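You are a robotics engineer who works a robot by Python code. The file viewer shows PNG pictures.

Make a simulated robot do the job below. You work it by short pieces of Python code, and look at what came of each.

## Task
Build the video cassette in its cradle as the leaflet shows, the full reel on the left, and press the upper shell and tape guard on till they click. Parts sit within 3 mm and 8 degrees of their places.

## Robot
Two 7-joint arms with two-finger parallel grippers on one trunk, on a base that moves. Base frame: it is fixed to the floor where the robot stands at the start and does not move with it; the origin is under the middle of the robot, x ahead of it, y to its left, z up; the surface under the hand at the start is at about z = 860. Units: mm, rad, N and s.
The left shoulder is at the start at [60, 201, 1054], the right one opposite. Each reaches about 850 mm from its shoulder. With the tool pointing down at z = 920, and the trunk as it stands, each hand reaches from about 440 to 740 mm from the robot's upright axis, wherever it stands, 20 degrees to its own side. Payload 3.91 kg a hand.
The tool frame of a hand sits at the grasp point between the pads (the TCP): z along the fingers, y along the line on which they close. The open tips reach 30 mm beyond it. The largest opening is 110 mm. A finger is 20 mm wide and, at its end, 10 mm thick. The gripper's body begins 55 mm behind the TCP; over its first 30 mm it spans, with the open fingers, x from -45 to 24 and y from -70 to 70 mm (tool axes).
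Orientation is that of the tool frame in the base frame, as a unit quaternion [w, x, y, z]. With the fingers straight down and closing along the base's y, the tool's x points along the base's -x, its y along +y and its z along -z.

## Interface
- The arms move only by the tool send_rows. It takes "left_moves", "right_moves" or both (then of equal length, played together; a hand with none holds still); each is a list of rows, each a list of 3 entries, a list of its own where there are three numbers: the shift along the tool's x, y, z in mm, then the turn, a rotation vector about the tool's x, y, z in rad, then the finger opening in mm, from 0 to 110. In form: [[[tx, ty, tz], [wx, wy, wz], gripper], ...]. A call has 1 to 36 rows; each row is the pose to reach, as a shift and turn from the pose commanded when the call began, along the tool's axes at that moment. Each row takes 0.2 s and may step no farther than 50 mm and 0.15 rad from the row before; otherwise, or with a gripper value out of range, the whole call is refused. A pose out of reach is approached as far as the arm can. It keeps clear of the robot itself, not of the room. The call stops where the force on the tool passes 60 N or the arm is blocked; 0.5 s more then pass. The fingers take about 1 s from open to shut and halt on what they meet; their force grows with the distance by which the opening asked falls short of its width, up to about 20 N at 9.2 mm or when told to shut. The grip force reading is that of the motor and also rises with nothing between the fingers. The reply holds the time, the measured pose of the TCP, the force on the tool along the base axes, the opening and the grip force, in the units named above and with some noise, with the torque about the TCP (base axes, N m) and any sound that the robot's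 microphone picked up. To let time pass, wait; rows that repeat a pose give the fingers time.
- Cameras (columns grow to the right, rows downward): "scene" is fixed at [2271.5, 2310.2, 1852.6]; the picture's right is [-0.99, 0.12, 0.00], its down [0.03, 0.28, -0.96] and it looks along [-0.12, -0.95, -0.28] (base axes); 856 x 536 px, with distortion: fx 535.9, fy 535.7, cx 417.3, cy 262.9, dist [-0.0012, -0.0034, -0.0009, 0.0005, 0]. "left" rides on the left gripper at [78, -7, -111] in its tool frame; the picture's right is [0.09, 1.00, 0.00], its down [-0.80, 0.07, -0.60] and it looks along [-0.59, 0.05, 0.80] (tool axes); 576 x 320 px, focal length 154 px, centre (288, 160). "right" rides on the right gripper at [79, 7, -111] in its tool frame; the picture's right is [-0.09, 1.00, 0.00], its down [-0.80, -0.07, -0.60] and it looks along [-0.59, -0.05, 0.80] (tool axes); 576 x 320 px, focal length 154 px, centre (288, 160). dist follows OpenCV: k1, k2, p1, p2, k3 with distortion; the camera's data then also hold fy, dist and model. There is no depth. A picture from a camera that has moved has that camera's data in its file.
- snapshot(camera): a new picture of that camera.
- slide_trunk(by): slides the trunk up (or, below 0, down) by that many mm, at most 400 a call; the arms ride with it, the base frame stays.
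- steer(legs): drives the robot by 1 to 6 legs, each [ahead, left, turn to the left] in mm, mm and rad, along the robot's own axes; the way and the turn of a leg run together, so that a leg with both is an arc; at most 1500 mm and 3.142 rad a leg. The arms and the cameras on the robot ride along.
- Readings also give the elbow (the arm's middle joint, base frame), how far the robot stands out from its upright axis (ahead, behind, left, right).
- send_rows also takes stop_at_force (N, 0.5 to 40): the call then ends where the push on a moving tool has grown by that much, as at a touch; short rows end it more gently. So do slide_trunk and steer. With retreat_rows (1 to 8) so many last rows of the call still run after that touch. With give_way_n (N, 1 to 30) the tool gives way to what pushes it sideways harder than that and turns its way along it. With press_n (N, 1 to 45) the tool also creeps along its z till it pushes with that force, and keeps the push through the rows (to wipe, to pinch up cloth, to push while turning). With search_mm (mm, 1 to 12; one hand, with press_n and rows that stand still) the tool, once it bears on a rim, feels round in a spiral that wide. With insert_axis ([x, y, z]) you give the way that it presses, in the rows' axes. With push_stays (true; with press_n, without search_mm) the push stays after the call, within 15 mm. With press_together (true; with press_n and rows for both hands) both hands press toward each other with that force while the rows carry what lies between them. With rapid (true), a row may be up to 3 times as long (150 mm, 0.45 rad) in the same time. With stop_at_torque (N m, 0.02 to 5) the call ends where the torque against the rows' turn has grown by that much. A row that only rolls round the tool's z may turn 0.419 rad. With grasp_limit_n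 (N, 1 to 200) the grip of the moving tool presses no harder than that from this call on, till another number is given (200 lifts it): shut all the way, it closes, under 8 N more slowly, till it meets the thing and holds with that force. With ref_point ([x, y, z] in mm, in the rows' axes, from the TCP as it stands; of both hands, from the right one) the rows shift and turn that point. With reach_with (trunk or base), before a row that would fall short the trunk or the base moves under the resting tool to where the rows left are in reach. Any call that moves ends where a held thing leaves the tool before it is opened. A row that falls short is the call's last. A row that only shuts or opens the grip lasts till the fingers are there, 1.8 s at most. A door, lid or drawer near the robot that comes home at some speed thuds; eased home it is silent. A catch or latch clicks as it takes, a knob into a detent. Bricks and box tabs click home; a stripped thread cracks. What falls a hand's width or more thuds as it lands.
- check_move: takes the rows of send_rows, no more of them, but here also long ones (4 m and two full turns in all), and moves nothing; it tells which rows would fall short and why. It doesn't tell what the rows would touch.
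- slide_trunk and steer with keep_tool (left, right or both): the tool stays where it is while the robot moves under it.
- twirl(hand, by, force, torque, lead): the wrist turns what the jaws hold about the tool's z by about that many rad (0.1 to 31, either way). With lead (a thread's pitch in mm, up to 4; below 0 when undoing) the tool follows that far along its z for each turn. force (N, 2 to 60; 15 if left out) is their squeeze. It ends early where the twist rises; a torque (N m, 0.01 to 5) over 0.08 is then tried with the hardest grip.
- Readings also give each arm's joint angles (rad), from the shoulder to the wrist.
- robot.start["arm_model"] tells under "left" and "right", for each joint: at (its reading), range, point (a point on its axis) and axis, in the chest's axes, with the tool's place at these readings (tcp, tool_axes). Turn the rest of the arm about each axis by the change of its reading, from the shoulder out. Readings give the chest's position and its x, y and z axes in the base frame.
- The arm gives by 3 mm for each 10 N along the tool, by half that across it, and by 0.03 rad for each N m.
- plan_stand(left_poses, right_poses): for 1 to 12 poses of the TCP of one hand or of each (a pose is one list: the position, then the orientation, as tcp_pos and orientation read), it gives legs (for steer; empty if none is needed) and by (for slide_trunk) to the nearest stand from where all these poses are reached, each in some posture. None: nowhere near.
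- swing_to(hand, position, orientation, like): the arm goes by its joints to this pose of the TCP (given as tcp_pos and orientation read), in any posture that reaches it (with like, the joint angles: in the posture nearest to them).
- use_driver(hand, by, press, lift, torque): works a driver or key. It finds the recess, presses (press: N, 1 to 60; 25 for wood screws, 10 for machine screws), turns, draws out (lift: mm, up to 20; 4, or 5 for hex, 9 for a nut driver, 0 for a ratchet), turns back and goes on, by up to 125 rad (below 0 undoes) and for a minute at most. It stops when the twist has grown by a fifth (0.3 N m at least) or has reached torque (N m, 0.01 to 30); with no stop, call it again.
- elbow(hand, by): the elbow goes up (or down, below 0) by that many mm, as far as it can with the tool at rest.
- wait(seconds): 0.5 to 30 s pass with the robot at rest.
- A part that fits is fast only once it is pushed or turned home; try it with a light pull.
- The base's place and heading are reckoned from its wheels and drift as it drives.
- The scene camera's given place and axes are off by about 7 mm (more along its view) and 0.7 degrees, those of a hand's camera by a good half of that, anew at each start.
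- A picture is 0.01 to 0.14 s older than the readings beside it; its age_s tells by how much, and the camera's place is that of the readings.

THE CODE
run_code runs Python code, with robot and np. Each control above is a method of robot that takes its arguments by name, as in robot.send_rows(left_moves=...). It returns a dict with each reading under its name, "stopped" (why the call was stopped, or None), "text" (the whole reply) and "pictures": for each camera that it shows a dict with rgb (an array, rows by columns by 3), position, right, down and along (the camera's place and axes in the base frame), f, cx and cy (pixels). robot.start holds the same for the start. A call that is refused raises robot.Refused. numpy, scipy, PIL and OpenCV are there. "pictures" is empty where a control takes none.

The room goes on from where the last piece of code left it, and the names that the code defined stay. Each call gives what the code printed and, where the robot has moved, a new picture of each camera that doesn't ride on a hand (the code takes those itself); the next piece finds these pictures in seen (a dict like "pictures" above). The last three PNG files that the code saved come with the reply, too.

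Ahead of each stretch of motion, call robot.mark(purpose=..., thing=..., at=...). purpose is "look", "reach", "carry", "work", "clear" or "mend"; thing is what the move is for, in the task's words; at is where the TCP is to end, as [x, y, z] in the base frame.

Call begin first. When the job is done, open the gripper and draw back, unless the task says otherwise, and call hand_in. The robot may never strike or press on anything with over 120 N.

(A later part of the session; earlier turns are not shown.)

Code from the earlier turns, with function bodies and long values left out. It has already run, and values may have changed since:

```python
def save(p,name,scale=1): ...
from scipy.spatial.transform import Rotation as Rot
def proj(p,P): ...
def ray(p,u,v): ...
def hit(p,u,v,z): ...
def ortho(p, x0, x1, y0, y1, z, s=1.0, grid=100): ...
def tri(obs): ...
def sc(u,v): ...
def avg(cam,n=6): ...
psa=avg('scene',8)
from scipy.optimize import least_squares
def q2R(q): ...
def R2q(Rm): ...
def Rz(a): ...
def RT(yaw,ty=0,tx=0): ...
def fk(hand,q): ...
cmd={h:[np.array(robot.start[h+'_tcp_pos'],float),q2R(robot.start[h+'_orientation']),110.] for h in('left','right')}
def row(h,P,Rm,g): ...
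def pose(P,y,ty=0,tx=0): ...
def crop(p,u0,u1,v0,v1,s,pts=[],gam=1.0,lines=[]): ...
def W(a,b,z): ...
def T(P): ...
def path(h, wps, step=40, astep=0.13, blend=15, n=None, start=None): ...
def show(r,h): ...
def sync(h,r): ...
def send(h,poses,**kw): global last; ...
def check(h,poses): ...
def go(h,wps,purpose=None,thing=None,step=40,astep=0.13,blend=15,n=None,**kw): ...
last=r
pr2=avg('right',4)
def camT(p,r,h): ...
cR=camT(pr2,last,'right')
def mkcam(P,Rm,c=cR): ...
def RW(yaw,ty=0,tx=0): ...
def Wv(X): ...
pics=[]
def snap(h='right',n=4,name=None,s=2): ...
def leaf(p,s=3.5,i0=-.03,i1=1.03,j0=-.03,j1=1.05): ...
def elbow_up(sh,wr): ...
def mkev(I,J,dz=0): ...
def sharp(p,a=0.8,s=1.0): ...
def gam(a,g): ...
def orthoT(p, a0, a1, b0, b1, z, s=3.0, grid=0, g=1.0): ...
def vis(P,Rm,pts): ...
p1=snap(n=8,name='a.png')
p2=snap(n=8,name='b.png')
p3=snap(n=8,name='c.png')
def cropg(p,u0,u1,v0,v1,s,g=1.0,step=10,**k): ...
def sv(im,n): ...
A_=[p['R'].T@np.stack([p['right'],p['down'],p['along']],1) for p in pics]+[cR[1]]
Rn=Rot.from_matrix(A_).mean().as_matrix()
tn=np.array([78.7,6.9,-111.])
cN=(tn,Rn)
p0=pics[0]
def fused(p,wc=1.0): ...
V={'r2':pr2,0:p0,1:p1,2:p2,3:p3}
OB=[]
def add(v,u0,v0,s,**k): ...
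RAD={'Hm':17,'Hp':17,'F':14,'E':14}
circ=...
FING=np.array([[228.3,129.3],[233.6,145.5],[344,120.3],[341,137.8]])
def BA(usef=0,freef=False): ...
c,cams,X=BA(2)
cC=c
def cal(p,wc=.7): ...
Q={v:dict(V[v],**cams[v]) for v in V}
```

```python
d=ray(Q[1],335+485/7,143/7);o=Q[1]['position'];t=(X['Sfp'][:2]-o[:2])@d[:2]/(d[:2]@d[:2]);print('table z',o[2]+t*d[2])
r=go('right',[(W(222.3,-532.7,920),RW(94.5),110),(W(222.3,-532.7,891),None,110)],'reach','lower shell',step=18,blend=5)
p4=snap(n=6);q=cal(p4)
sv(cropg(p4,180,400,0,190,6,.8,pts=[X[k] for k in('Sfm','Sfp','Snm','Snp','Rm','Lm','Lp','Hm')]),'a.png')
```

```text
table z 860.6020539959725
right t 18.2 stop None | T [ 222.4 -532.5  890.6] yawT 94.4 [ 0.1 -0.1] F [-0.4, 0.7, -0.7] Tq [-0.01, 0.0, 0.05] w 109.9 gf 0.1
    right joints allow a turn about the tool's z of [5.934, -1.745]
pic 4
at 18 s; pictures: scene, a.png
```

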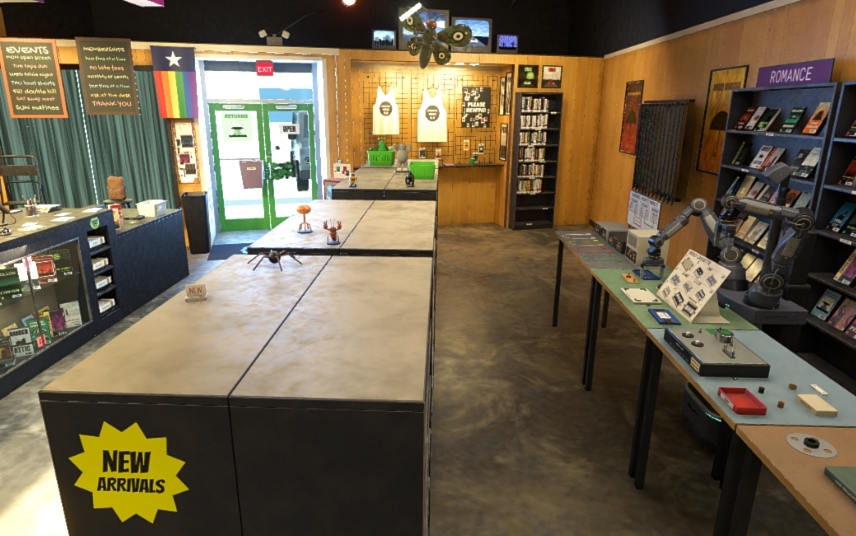

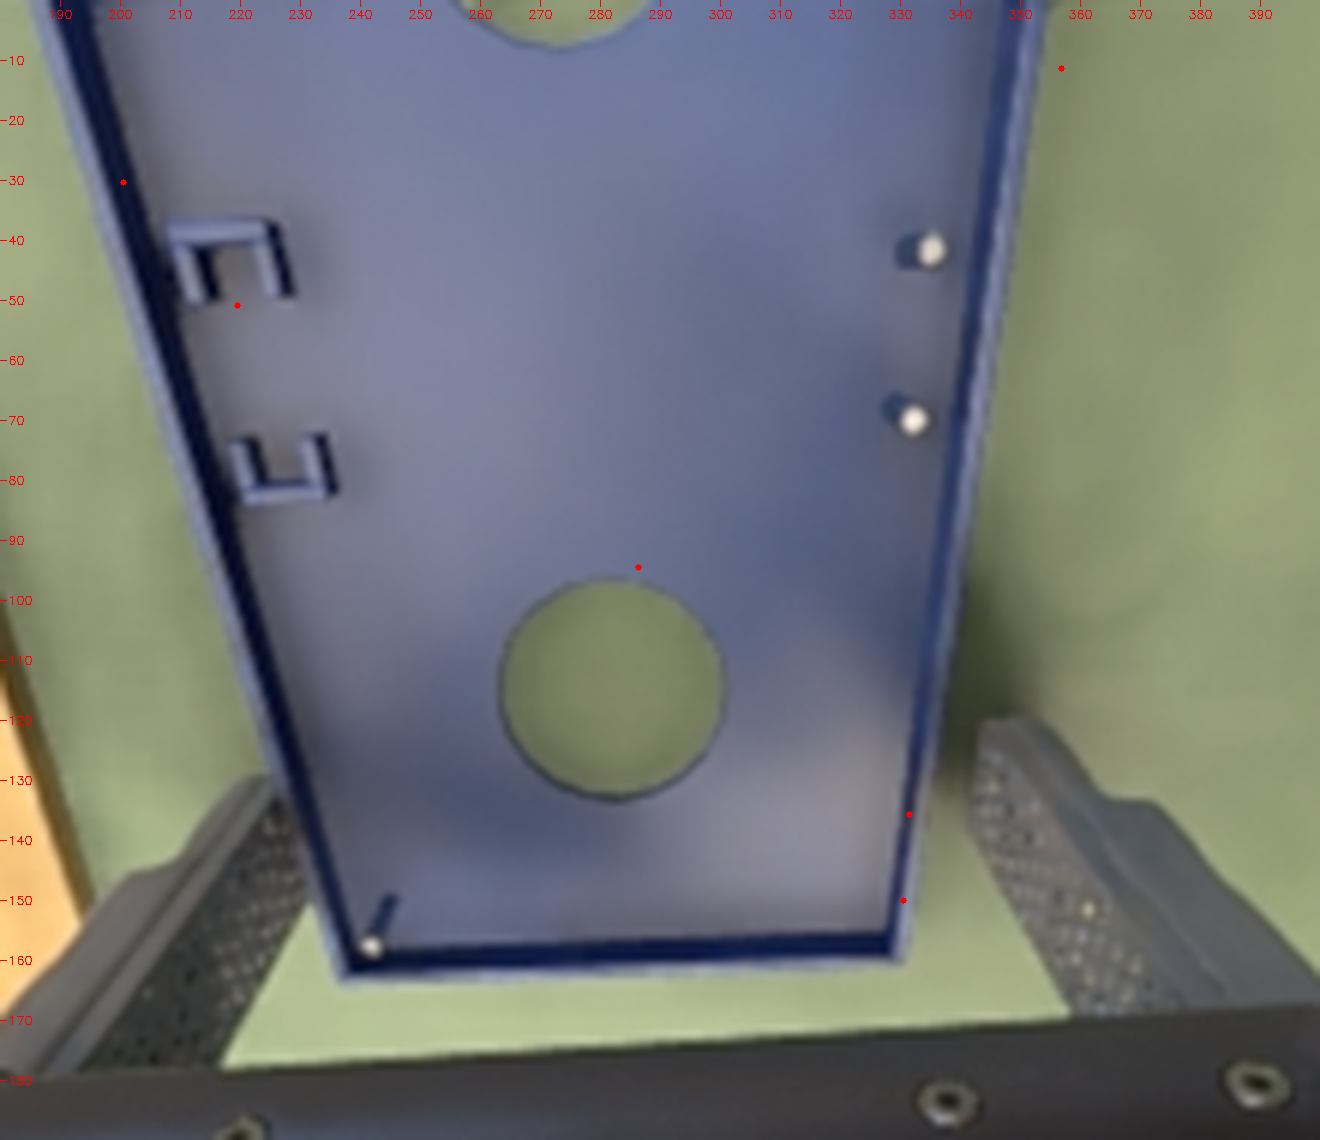

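```python
p5=snap(n=6,name='b.png');q=cal(p5)
sv(orthoT(q,130,400,-660,-400,869.3,4.5,20,.9),'a.png')
s2=avg('scene',4)
sv(np.hstack([crop(psa,600,700,230,330,7),crop(s2,600,700,230,330,7)]),'c.png')
```

```text
pic 5
at 18 s; pictures: b.png, a.png, c.png
```

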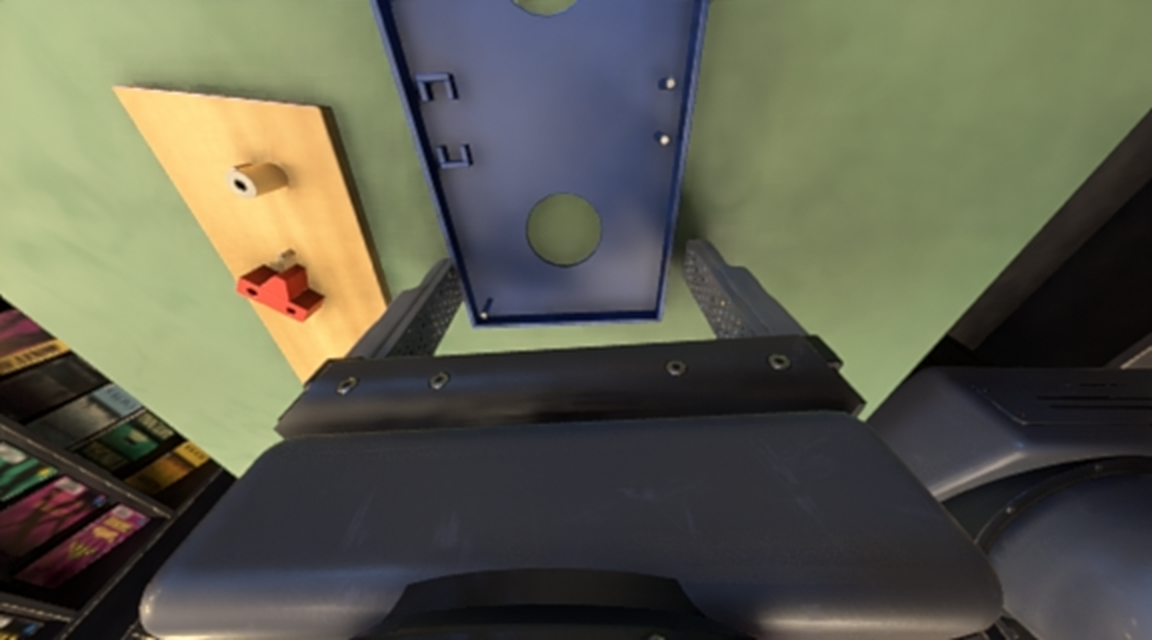

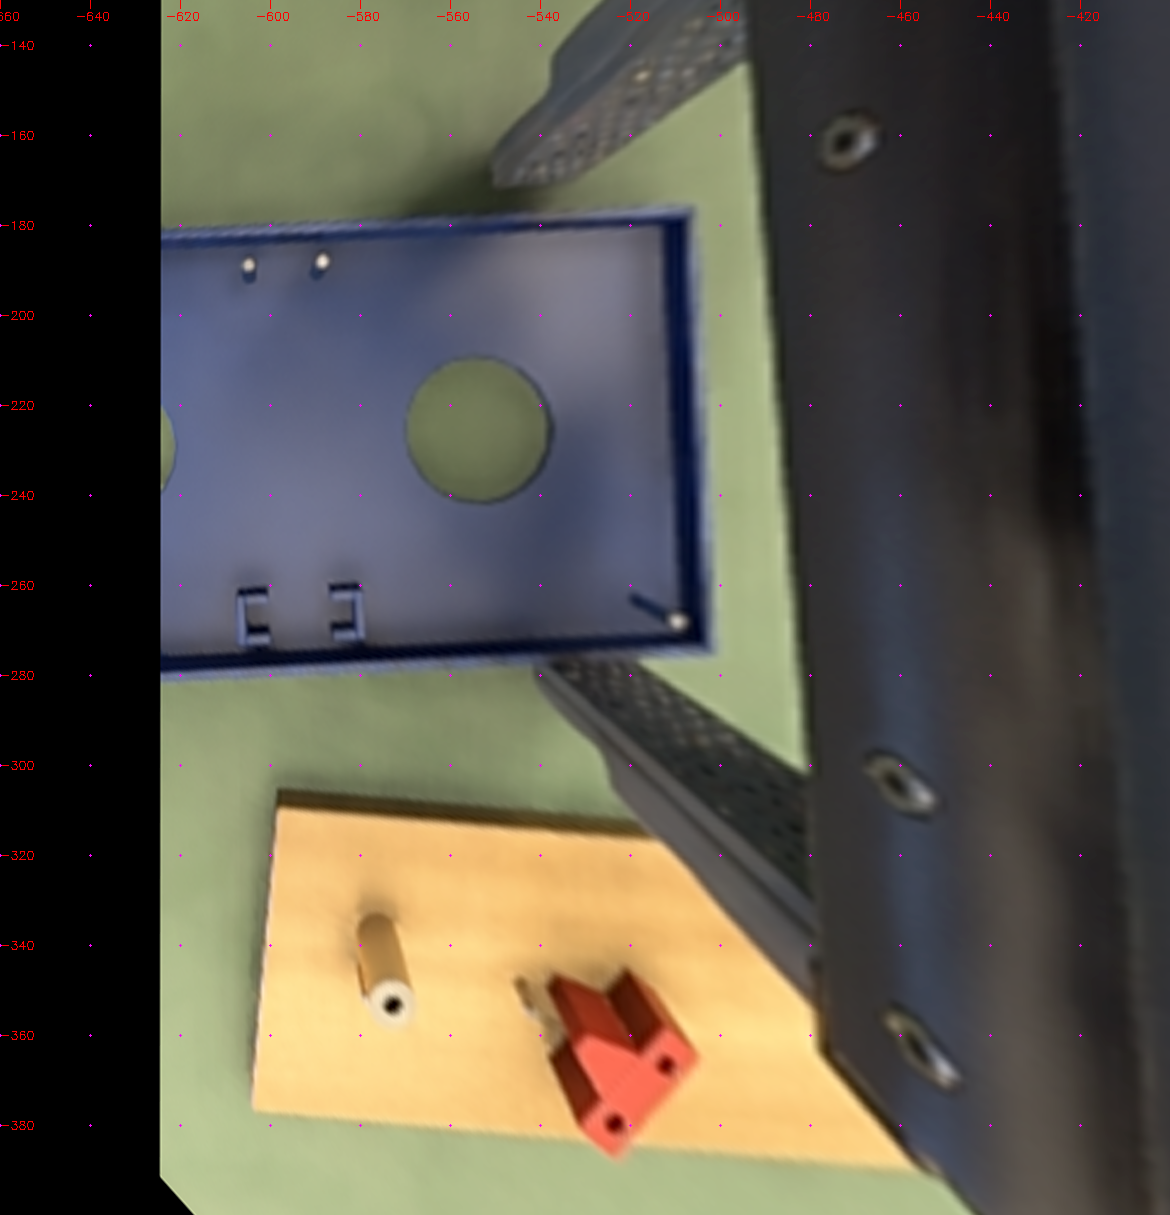

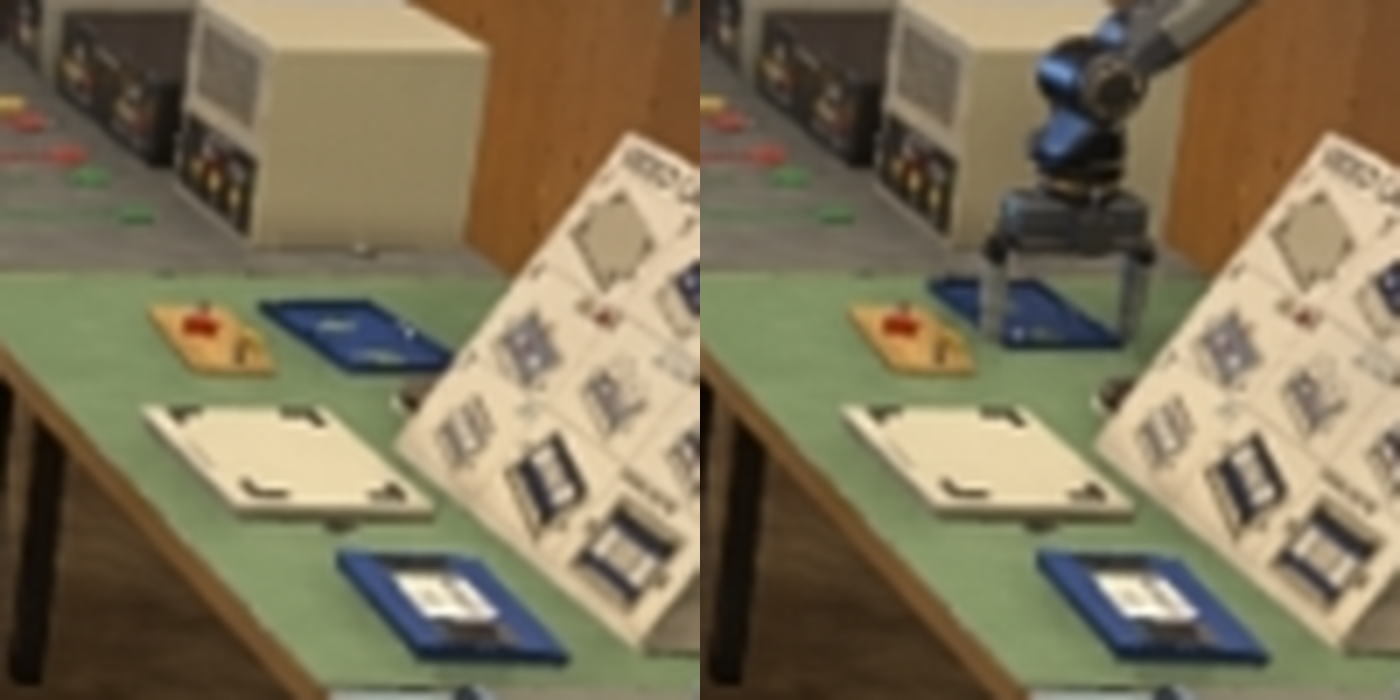

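```python
sv(cropg(p5,45,195,35,175,8,1),'a.png')
sv(cropg(p3,120,230,35,145,8,1),'b.png')
```

```text
at 18 s; pictures: a.png, b.png
```

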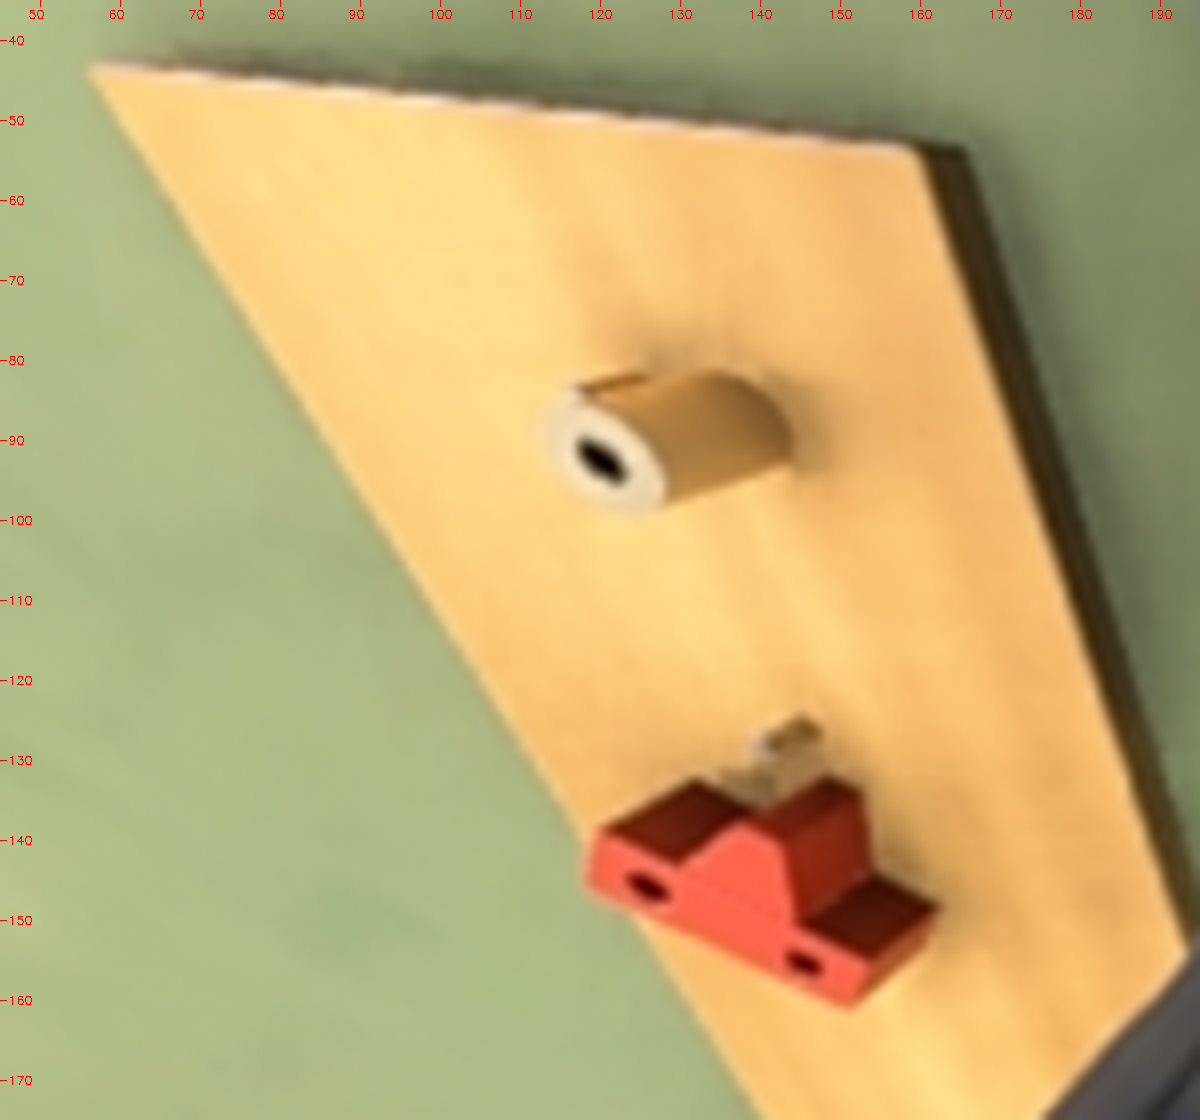

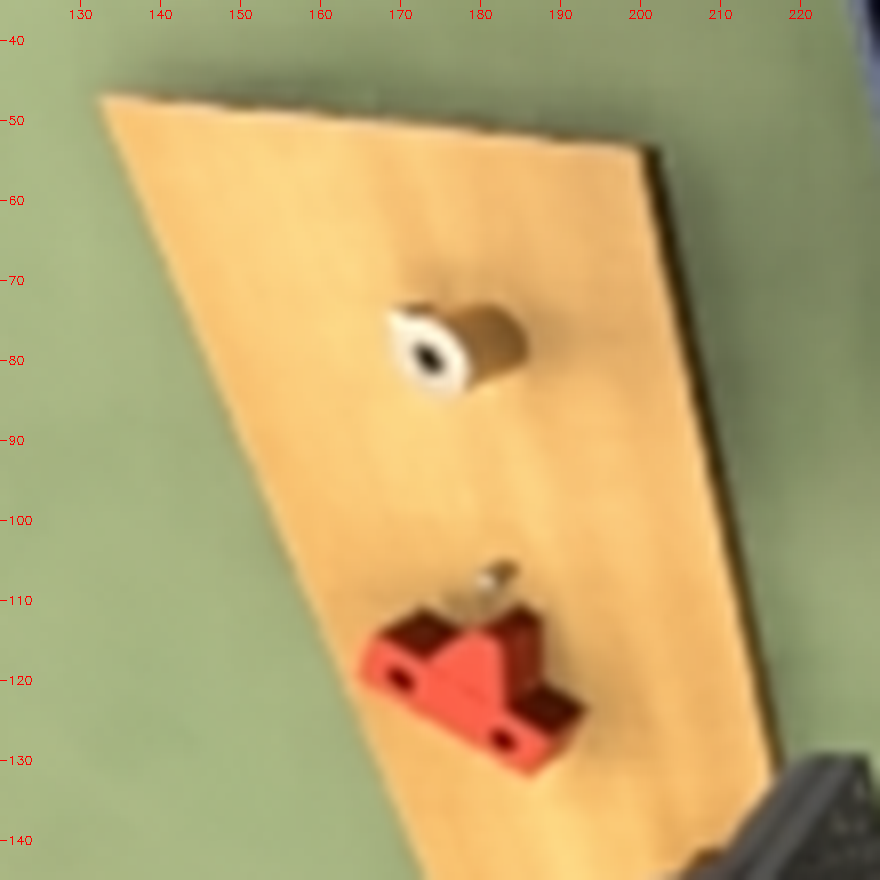

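```python
V[5]=p5
add(5,180,0,6,Sfp=(338,983),Snp=(906,964),Rp=(372,945),Lm=(932,249),Lp=(914,419),Hp=(612,689))
add(5,45,35,8,Tfm=(83,64),Tnm=(916,148),r1=(601,461),k1=(648,887),k2=(804,963))
add(3,120,35,8,Tfm=(96,94),Tnm=(638,148),r1=(428,358),k1=(401,679),k2=(503,739))
add(2,205,0,7,k1=(225,33),k2=(296,144),r2=(267,614))
add('r2',275,45,7,Tnm=(162,762),Tfm=(157,868))
SHELL={'Sfm','Sfp','Snm','Snp','Rm','Rp','Lm','Lp','Hm','Hp'}
EP={5:0};NEP=1;C0=W(222.3,-532.7,0);EP0=[[-5,-63,-2]]
SAMEZ=[('Sfm','Sfp','Snm','Snp'),('Rm','Rp'),('Lm','Lp'),('Hm','Hp'),('F','E'),('Tfm','Tfp','Tnm','Tnp'),('Cnm','Cnp','Cfp'),('k1','k2'),('r1','r2')]
def BA(usef=0,freef=False):
    names=sorted({o[1] for o in OB});vs=list(V)
    X0=[]
    for n in names:
        ob=[(V[v],*uv) for v,n_,uv in OB if n_==n and not(n in SHELL and v in EP)]
        X0.append(hit(*ob[0],870))
    FP={v:fused(V[v],0 if v=='r2' else .7) for v in vs};k=7+6*len(vs)
    def unpack(x):
        c=(tn+x[:3],Rn@Rot.from_rotvec(np.radians(x[3:6])).as_matrix())
        d=x[7:k].reshape(-1,6)
        cams={v:dict(mkcam(FP[v][0]+d[i,:3],Rot.from_rotvec(np.radians(d[i,3:])).as_matrix()@FP[v][1],c),f=154.5+x[6]) for i,v in enumerate(vs)}
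        return c,d,cams,dict(zip(names,x[k+3*NEP:].reshape(-1,3))),x[k:k+3*NEP].reshape(-1,3)
    FG=[[9.3,-55,30],[-9.3,-55,30],[9.3,55,30],[-9.3,55,30]]
    def f(x):
        c,d,cams,X,E=unpack(x);r=[]
        for v,n,uv in OB:
            P=X[n]
            if n in SHELL and v in EP: e=E[EP[v]];P=Rz(e[2])@(P-C0)+C0+[e[0],e[1],0]
            if n in RAD: q=proj(cams[v],P+RAD[n]*circ);q=(q.min(0)+q.max(0))/2
            else: q=proj(cams[v],P)
            r.append((q-uv)/.25)
        r+=[x[:3]/5,x[3:6]/.4,[x[6]/(2 if freef else .01)],(d/[.5,.5,.5,.08,.08,.08]).ravel()]
        for g in SAMEZ: z=np.array([X[n][2] for n in g]);r.append((z-z.mean())/.2)
        if usef: r.append((proj(dict(mkcam(np.zeros(3),np.eye(3),c),f=154.5+x[6]),FG)-FING).ravel()*usef)
        return np.concatenate(r)
    s=least_squares(f,np.r_[np.zeros(k),np.ravel(EP0),np.ravel(X0)],loss='soft_l1',f_scale=2)
    c,d,cams,X,E=unpack(s.x);sig=np.sqrt(np.diag(np.linalg.pinv(s.jac.T@s.jac)))
    print('mount',s.x[:7].round(2),'+-',sig[:7].round(2),'cost',s.cost,'rms px',(s.fun[:2*len(OB)]*.25).std());print(d.round(2).tolist())
    print('fing',(proj(dict(mkcam(np.zeros(3),np.eye(3),c),f=154.5+s.x[6]),FG)-FING).round(1).tolist())
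    for e in E: print('shell',T(C0+[e[0],e[1],0]).round(1),e[2]+4.54)
    return c,cams,X
c,cams,X=BA(0,True)
c,cams,X=BA(0)
c,cams,X=BA(2)
for n in X: print(n,T(X[n]).round(1))
```

```text
mount [-6.32  2.18  0.71 -0.23 -0.02 -0.36  0.73] +- [1.15 0.99 2.35 0.12 0.16 0.15 0.48] cost 29.137872762081294 rms px 0.14377395832638418
[[0.29, -0.06, 0.25, -0.01, -0.03, 0.05], [-0.08, 0.47, -0.25, 0.03, 0.02, -0.03], [-0.04, -0.59, 0.1, -0.07, 0.01, 0.01], [0.06, 0.06, 0.32, -0.01, -0.03, -0.0], [-0.29, 0.53, -0.77, 0.05, 0.04, -0.0], [0.06, -0.41, 0.2, -0.03, -0.03, -0.03]]
fing [[1.1, 1.0], [1.2, 0.8], [-1.7, 1.4], [-0.9, 1.1]]
shell [ 229.8 -596.5    0. ] 2.5706008220797845
mount [-6.96  2.55  1.63 -0.21 -0.1  -0.37  0.  ] +- [1.08 0.96 2.27 0.12 0.15 0.15 0.01] cost 30.27743236545829 rms px 0.14386152494794388
[[0.41, -0.04, 0.1, -0.01, -0.04, 0.02], [-0.1, 0.58, -0.22, 0.05, 0.02, -0.04], [-0.0, -0.5, 0.16, -0.07, 0.01, 0.02], [0.05, 0.05, 0.39, -0.02, -0.03, -0.0], [-0.38, 0.49, -0.88, 0.04, 0.05, 0.01], [0.03, -0.6, 0.26, -0.03, -0.03, -0.03]]
fing [[0.8, 1.1], [0.9, 0.9], [-1.7, 1.4], [-1.0, 1.1]]
shell [ 229.8 -596.4    0. ] 2.5309396798882933
mount [-8.97  1.72  2.86 -0.1   0.09 -0.55  0.  ] +- [0.48 0.43 0.61 0.11 0.1  0.11 0.01] cost 34.33065082226179 rms px 0.1449122039113072
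[[0.46, 0.36, 0.04, 0.02, -0.03, 0.05], [0.12, 0.69, -0.4, 0.07, -0.0, -0.03], [-0.22, -0.38, 0.26, -0.05, 0.02, 0.02], [-0.05, -0.02, 0.31, -0.01, -0.02, 0.01], [-0.34, 0.17, -0.76, 0.04, 0.05, 0.01], [0.05, -1.0, 0.43, -0.03, -0.03, -0.04]]
fing [[0.1, -0.2], [0.3, -0.0], [-0.7, 0.3], [-0.1, 0.4]]
shell [ 230.  -596.2    0. ] 2.512176660036132
Cfp [486.  -70.4 869. ]
Cnm [ 334.5 -301.4  868.9]
Cnp [335.6 -71.2 869. ]
E [  80.9 -375.2  876.4]
F [ 216.6 -341.8  876.5]
Hm [ 223.8 -577.1  859.3]
Hp [ 216.7 -487.3  859.3]
Lm [ 182.1 -543.5  872.1]
Lp [ 180.8 -527.5  872.2]
Rm [ 268.5 -608.8  874.1]
Rp [ 256.  -449.4  874.1]
Sfm [ 279.2 -619.9  869.5]
Sfp [ 264.9 -436.9  869.4]
Snm [ 178.9 -627.8  869.4]
Snp [ 164.6 -445.4  869.6]
Tfm [ 382.1 -605.5  865.5]
Tfp [ 397.5 -435.7  865.6]
Tnm [ 312.5 -599.2  865.6]
Tnp [ 327.2 -430.1  865.6]
k1 [ 368.4 -530.3  879. ]
k2 [ 356.4 -519.8  879. ]
r1 [ 341.7 -576.5  881.3]
r2 [ 355.9 -446.3  881.3]
at 18 s; pictures: none, as the robot has not moved
```

```python
cC=c
r=go('right',[(W(227,-560,894),RW(93),110),(W(229.8,-595.7,891),RW(92.5),110)],'reach','lower shell',step=20,blend=10)
p6=snap(n=6);q=cal(p6)
sv(orthoT(q,160,400,-700,-480,869.4,5,20,.9),'a.png')
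```

```text
right t 19.5 stop None | T [ 229.3 -595.7  891.4] yawT 92.3 [0.1 0.1] F [0.2, 0.8, 0.7] Tq [0.03, 0.0, -0.03] w 109.9 gf 0.0
    right joints allow a turn about the tool's z of [5.934, -1.571]
pic 6
at 20 s; pictures: scene, a.png
```

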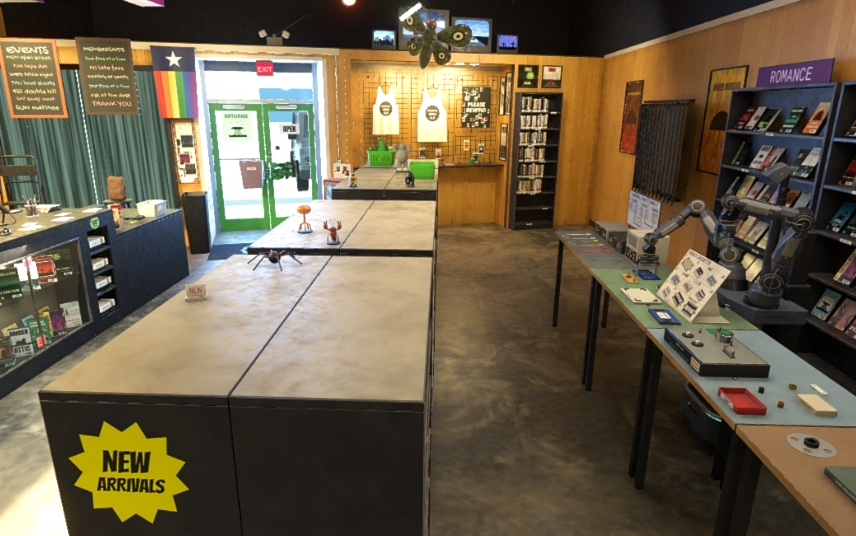

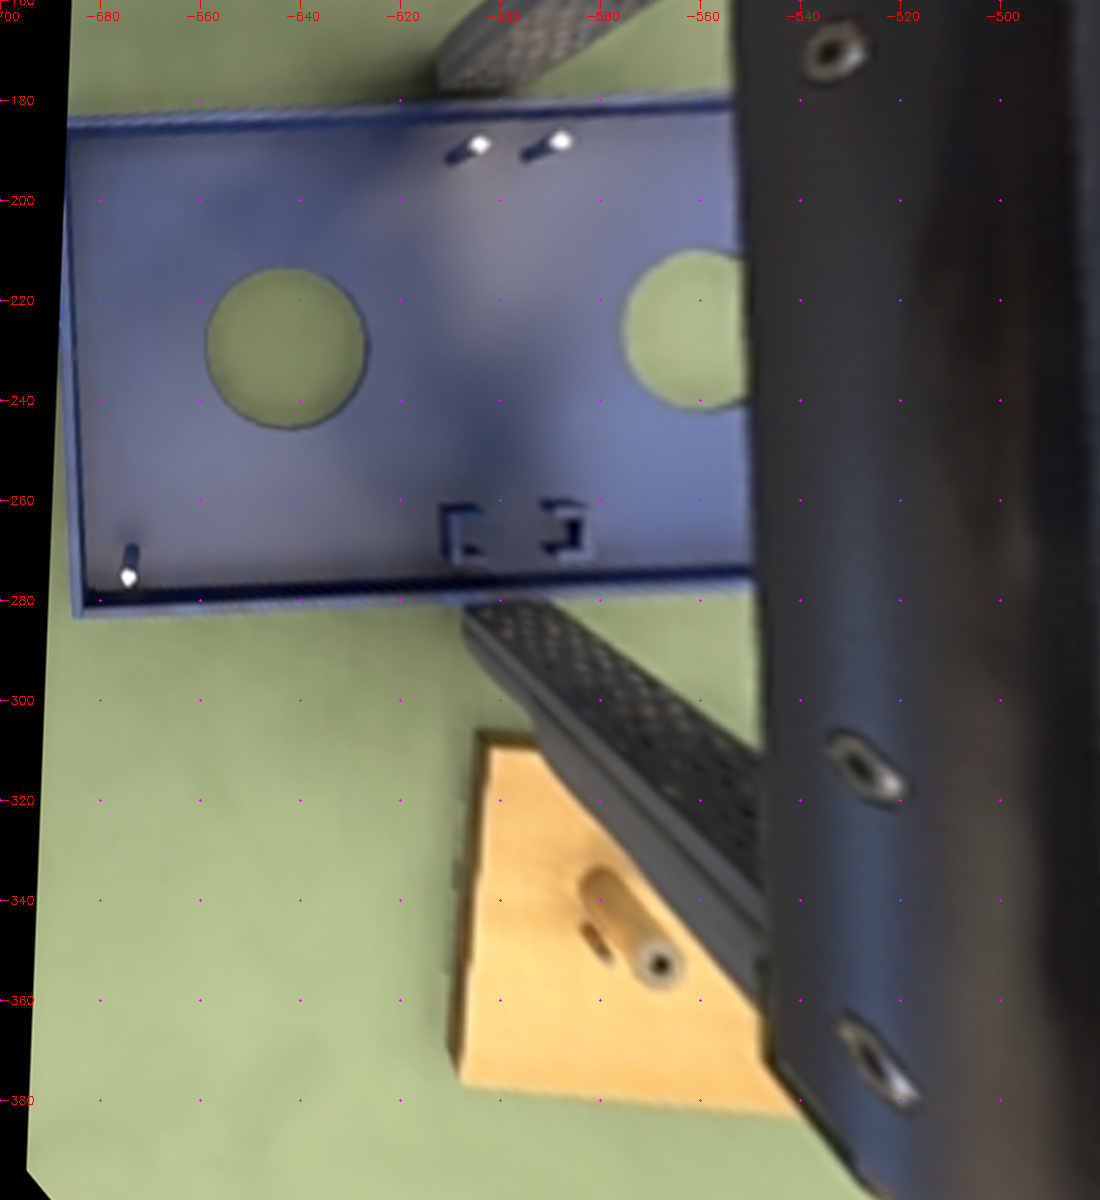

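```python
def grip(h,g,**kw): return send(h,[(cmd[h][0],cmd[h][1],g)],**kw)
r=grip('right',90)
p7=snap(n=8)
sv(cropg(p7,170,400,0,190,6,.8),'a.png')
wp=[(W(231,-594,950),RW(92.5),90),(W(390,-400,975),RW(-30),90),(W(411,-215,960),RW(-90),90),(W(411,-186,935),RW(-90),90)]
print(check('right',path('right',wp,blend=30)))
```

```text
right t 20.3 stop None | T [ 230.3 -595.2  891.9] yawT 92.3 [0.2 0.2] F [0.0, 0.8, -0.4] Tq [-0.02, -0.03, -0.01] w 99.9 gf 20.0
    left_mean force [0.16, 0.21, -0.07]
    right_mean force [0.11, -0.2, -0.25]
    right joints allow a turn about the tool's z of [5.934, -1.571]
pic 7
right hand would fall short: row 27, 28 (row 27: joint 7 at its end (1 is at the shoulder); short by 5.0 mm and 0.977 rad; another posture of the arm reaches the last pose; with reach_with the robot looks for a place from which the rows are in reach)
False
at 20 s; pictures: scene, a.png
```

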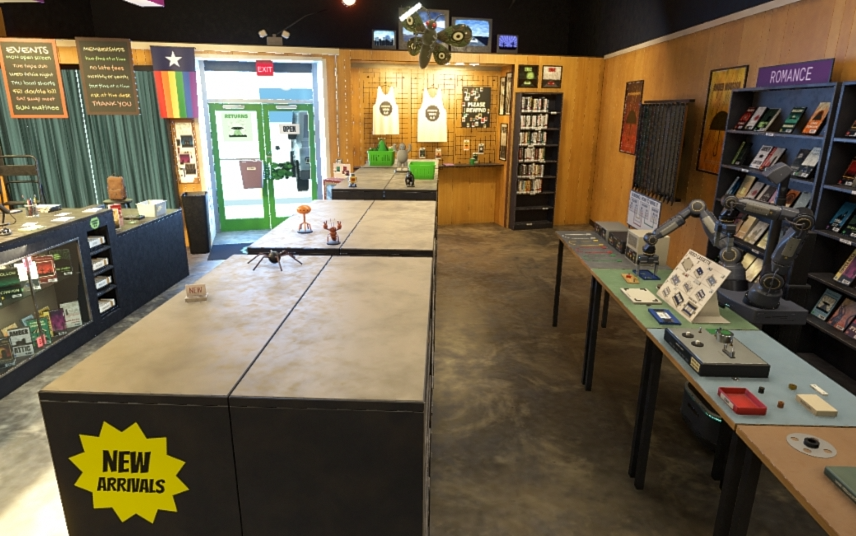

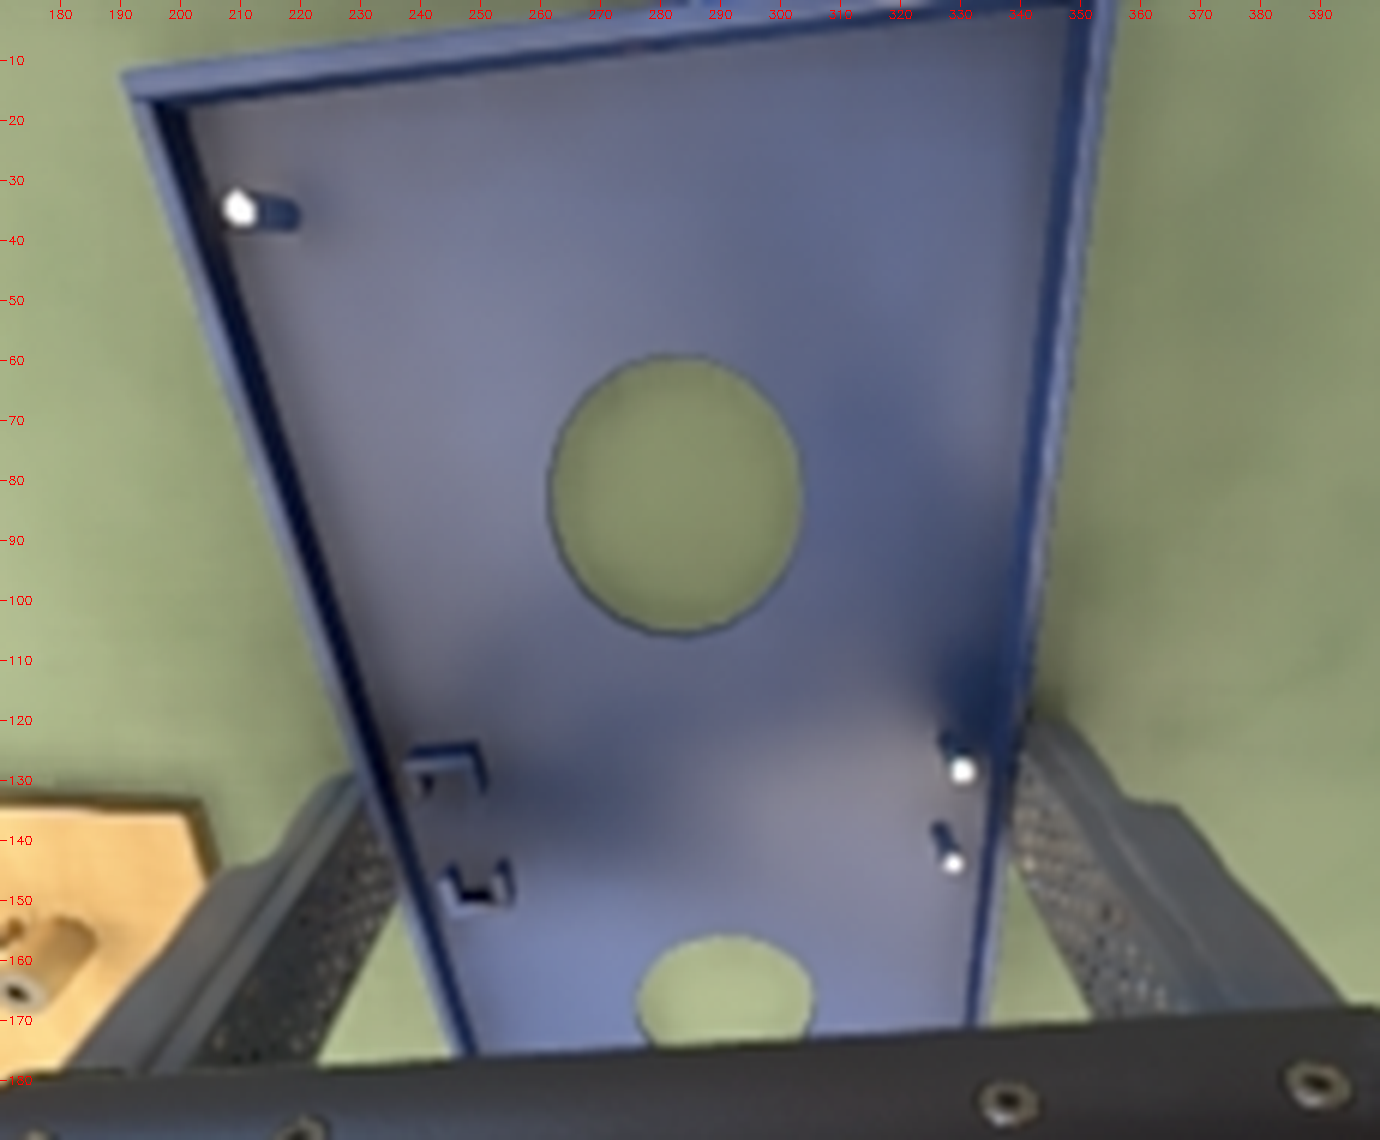

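```python
def rows(h,poses):
    out=[];prev=np.zeros(3)
    for p in poses:
        r_=row(h,*p);w=np.array(r_[1]);n=np.linalg.norm(w)
        if n>1e-6:
            w2=w*(n-2*np.pi)/n
            if np.linalg.norm(w2-prev)<np.linalg.norm(w-prev): w=w2
        prev=w;r_[1]=w.tolist();out.append(r_)
    return out
def send(h,poses,**kw):
    global last
    for i in range(0,len(poses),36):
        ch_=poses[i:i+36]
        r=robot.send_rows(**{h+'_moves':rows(h,ch_)},**kw);last=r
        cmd[h]=[ch_[-1][0].copy(),ch_[-1][1].copy(),ch_[-1][2]]
        if r['stopped'] or 'press_n' in kw or 'give_way_n' in kw:
            sync(h,r)
            if r['stopped']: break
    show(r,h);return r
def check(h,poses):
    k=max(1,int(np.ceil(len(poses)/36)));pp=poses[::-1][::k][::-1]
    r=robot.check_move(**{h+'_moves':rows(h,pp)})
    ok='every row is in reach' in r['text']
    if not ok: print(r['text'])
    return ok
wp1=[(W(231,-594,945),RW(92.5),90),(W(400,-360,975),RW(0),90)]
wp2=[(W(411,-215,955),RW(-85),90),(W(411,-186,935),RW(-90),90),(W(411,-186,915),RW(-90),90)]
if check('right',path('right',wp1+wp2,blend=20)):
    r=go('right',wp1,'carry','lower shell',blend=20)
    print(r['right_joint angles'],T(r['right_elbow']))
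    p8=snap(n=8,name='a.png')
```

```text
right t 23.8 stop None | T [ 400.7 -357.9  975.4] yawT 0.3 [-0.1 -0.1] F [0.6, 0.6, -0.3] Tq [0.02, 0.0, 0.0] w 99.9 gf 20.1
    right joints allow a turn about the tool's z of [3.316, -3.491]
[-0.094, 0.88, 0.065, 1.031, -0.415, 1.299, 0.251] [ 105.61938345 -432.44829197 1263.9       ]
pic 8
at 24 s; pictures: scene, a.png
```

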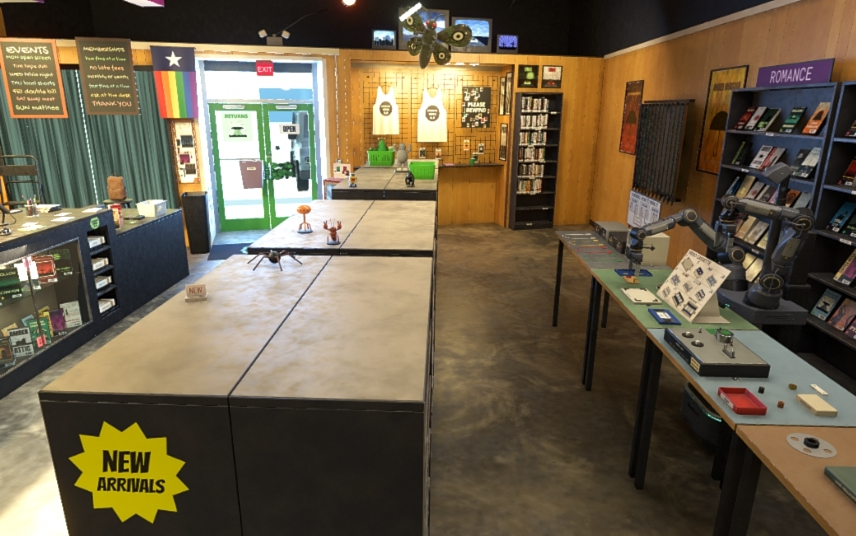

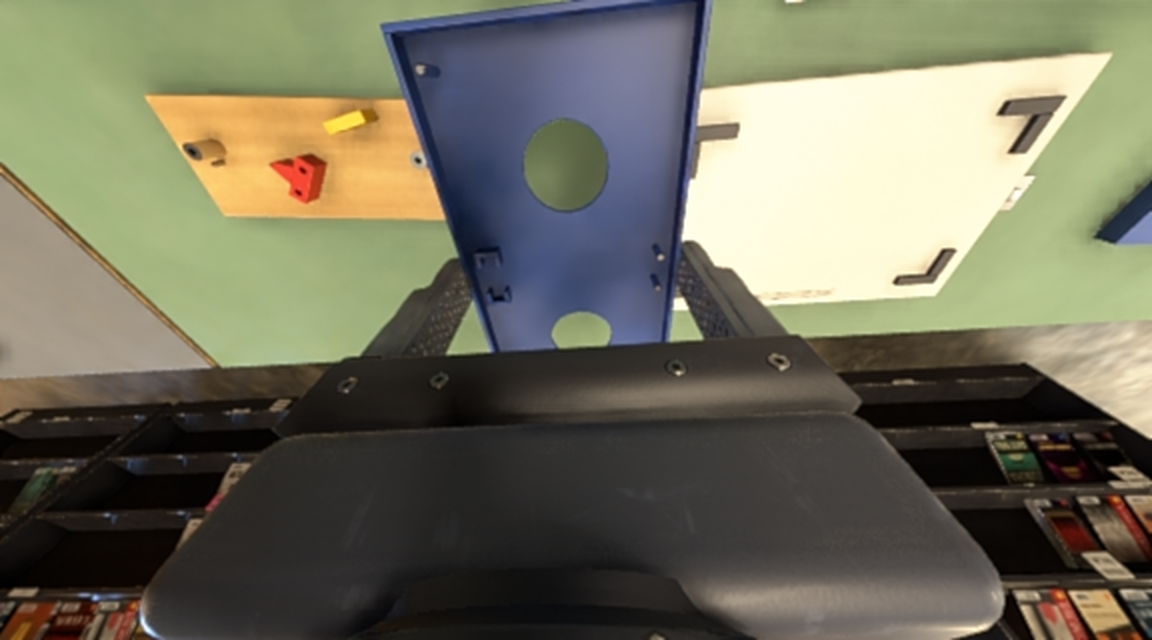

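```python
q=cal(p8)
sv(orthoT(q,300,500,-620,-40,869,2.7,20,1.1),'b.png')
wp2=[(W(411,-215,955),RW(-85),90),(W(411,-186,935),RW(-90),90),(W(411,-186,914),RW(-90),90)]
r=go('right',wp2,'carry','lower shell',blend=20,step=30)
print(r['right_joint angles'],T(r['right_elbow']))
p9=snap(n=8,name='a.png')
sv(cropg(p9,140,420,0,190,5,.9),'c.png')
```

```text
right t 28.0 stop None | T [ 411.3 -185.3  915.3] yawT -89.6 [-0.1 -0.2] F [0.0, 0.5, -1.1] Tq [-0.01, 0.03, 0.0] w 99.9 gf 20.0
    right joints allow a turn about the tool's z of [1.222, -5.236]
[-0.443, 1.206, -0.229, 0.801, -0.124, 1.265, 1.951] [ 131.041333   -295.10137908 1213.3       ]
pic 9
at 28 s; pictures: scene, b.png, a.png, c.png
```

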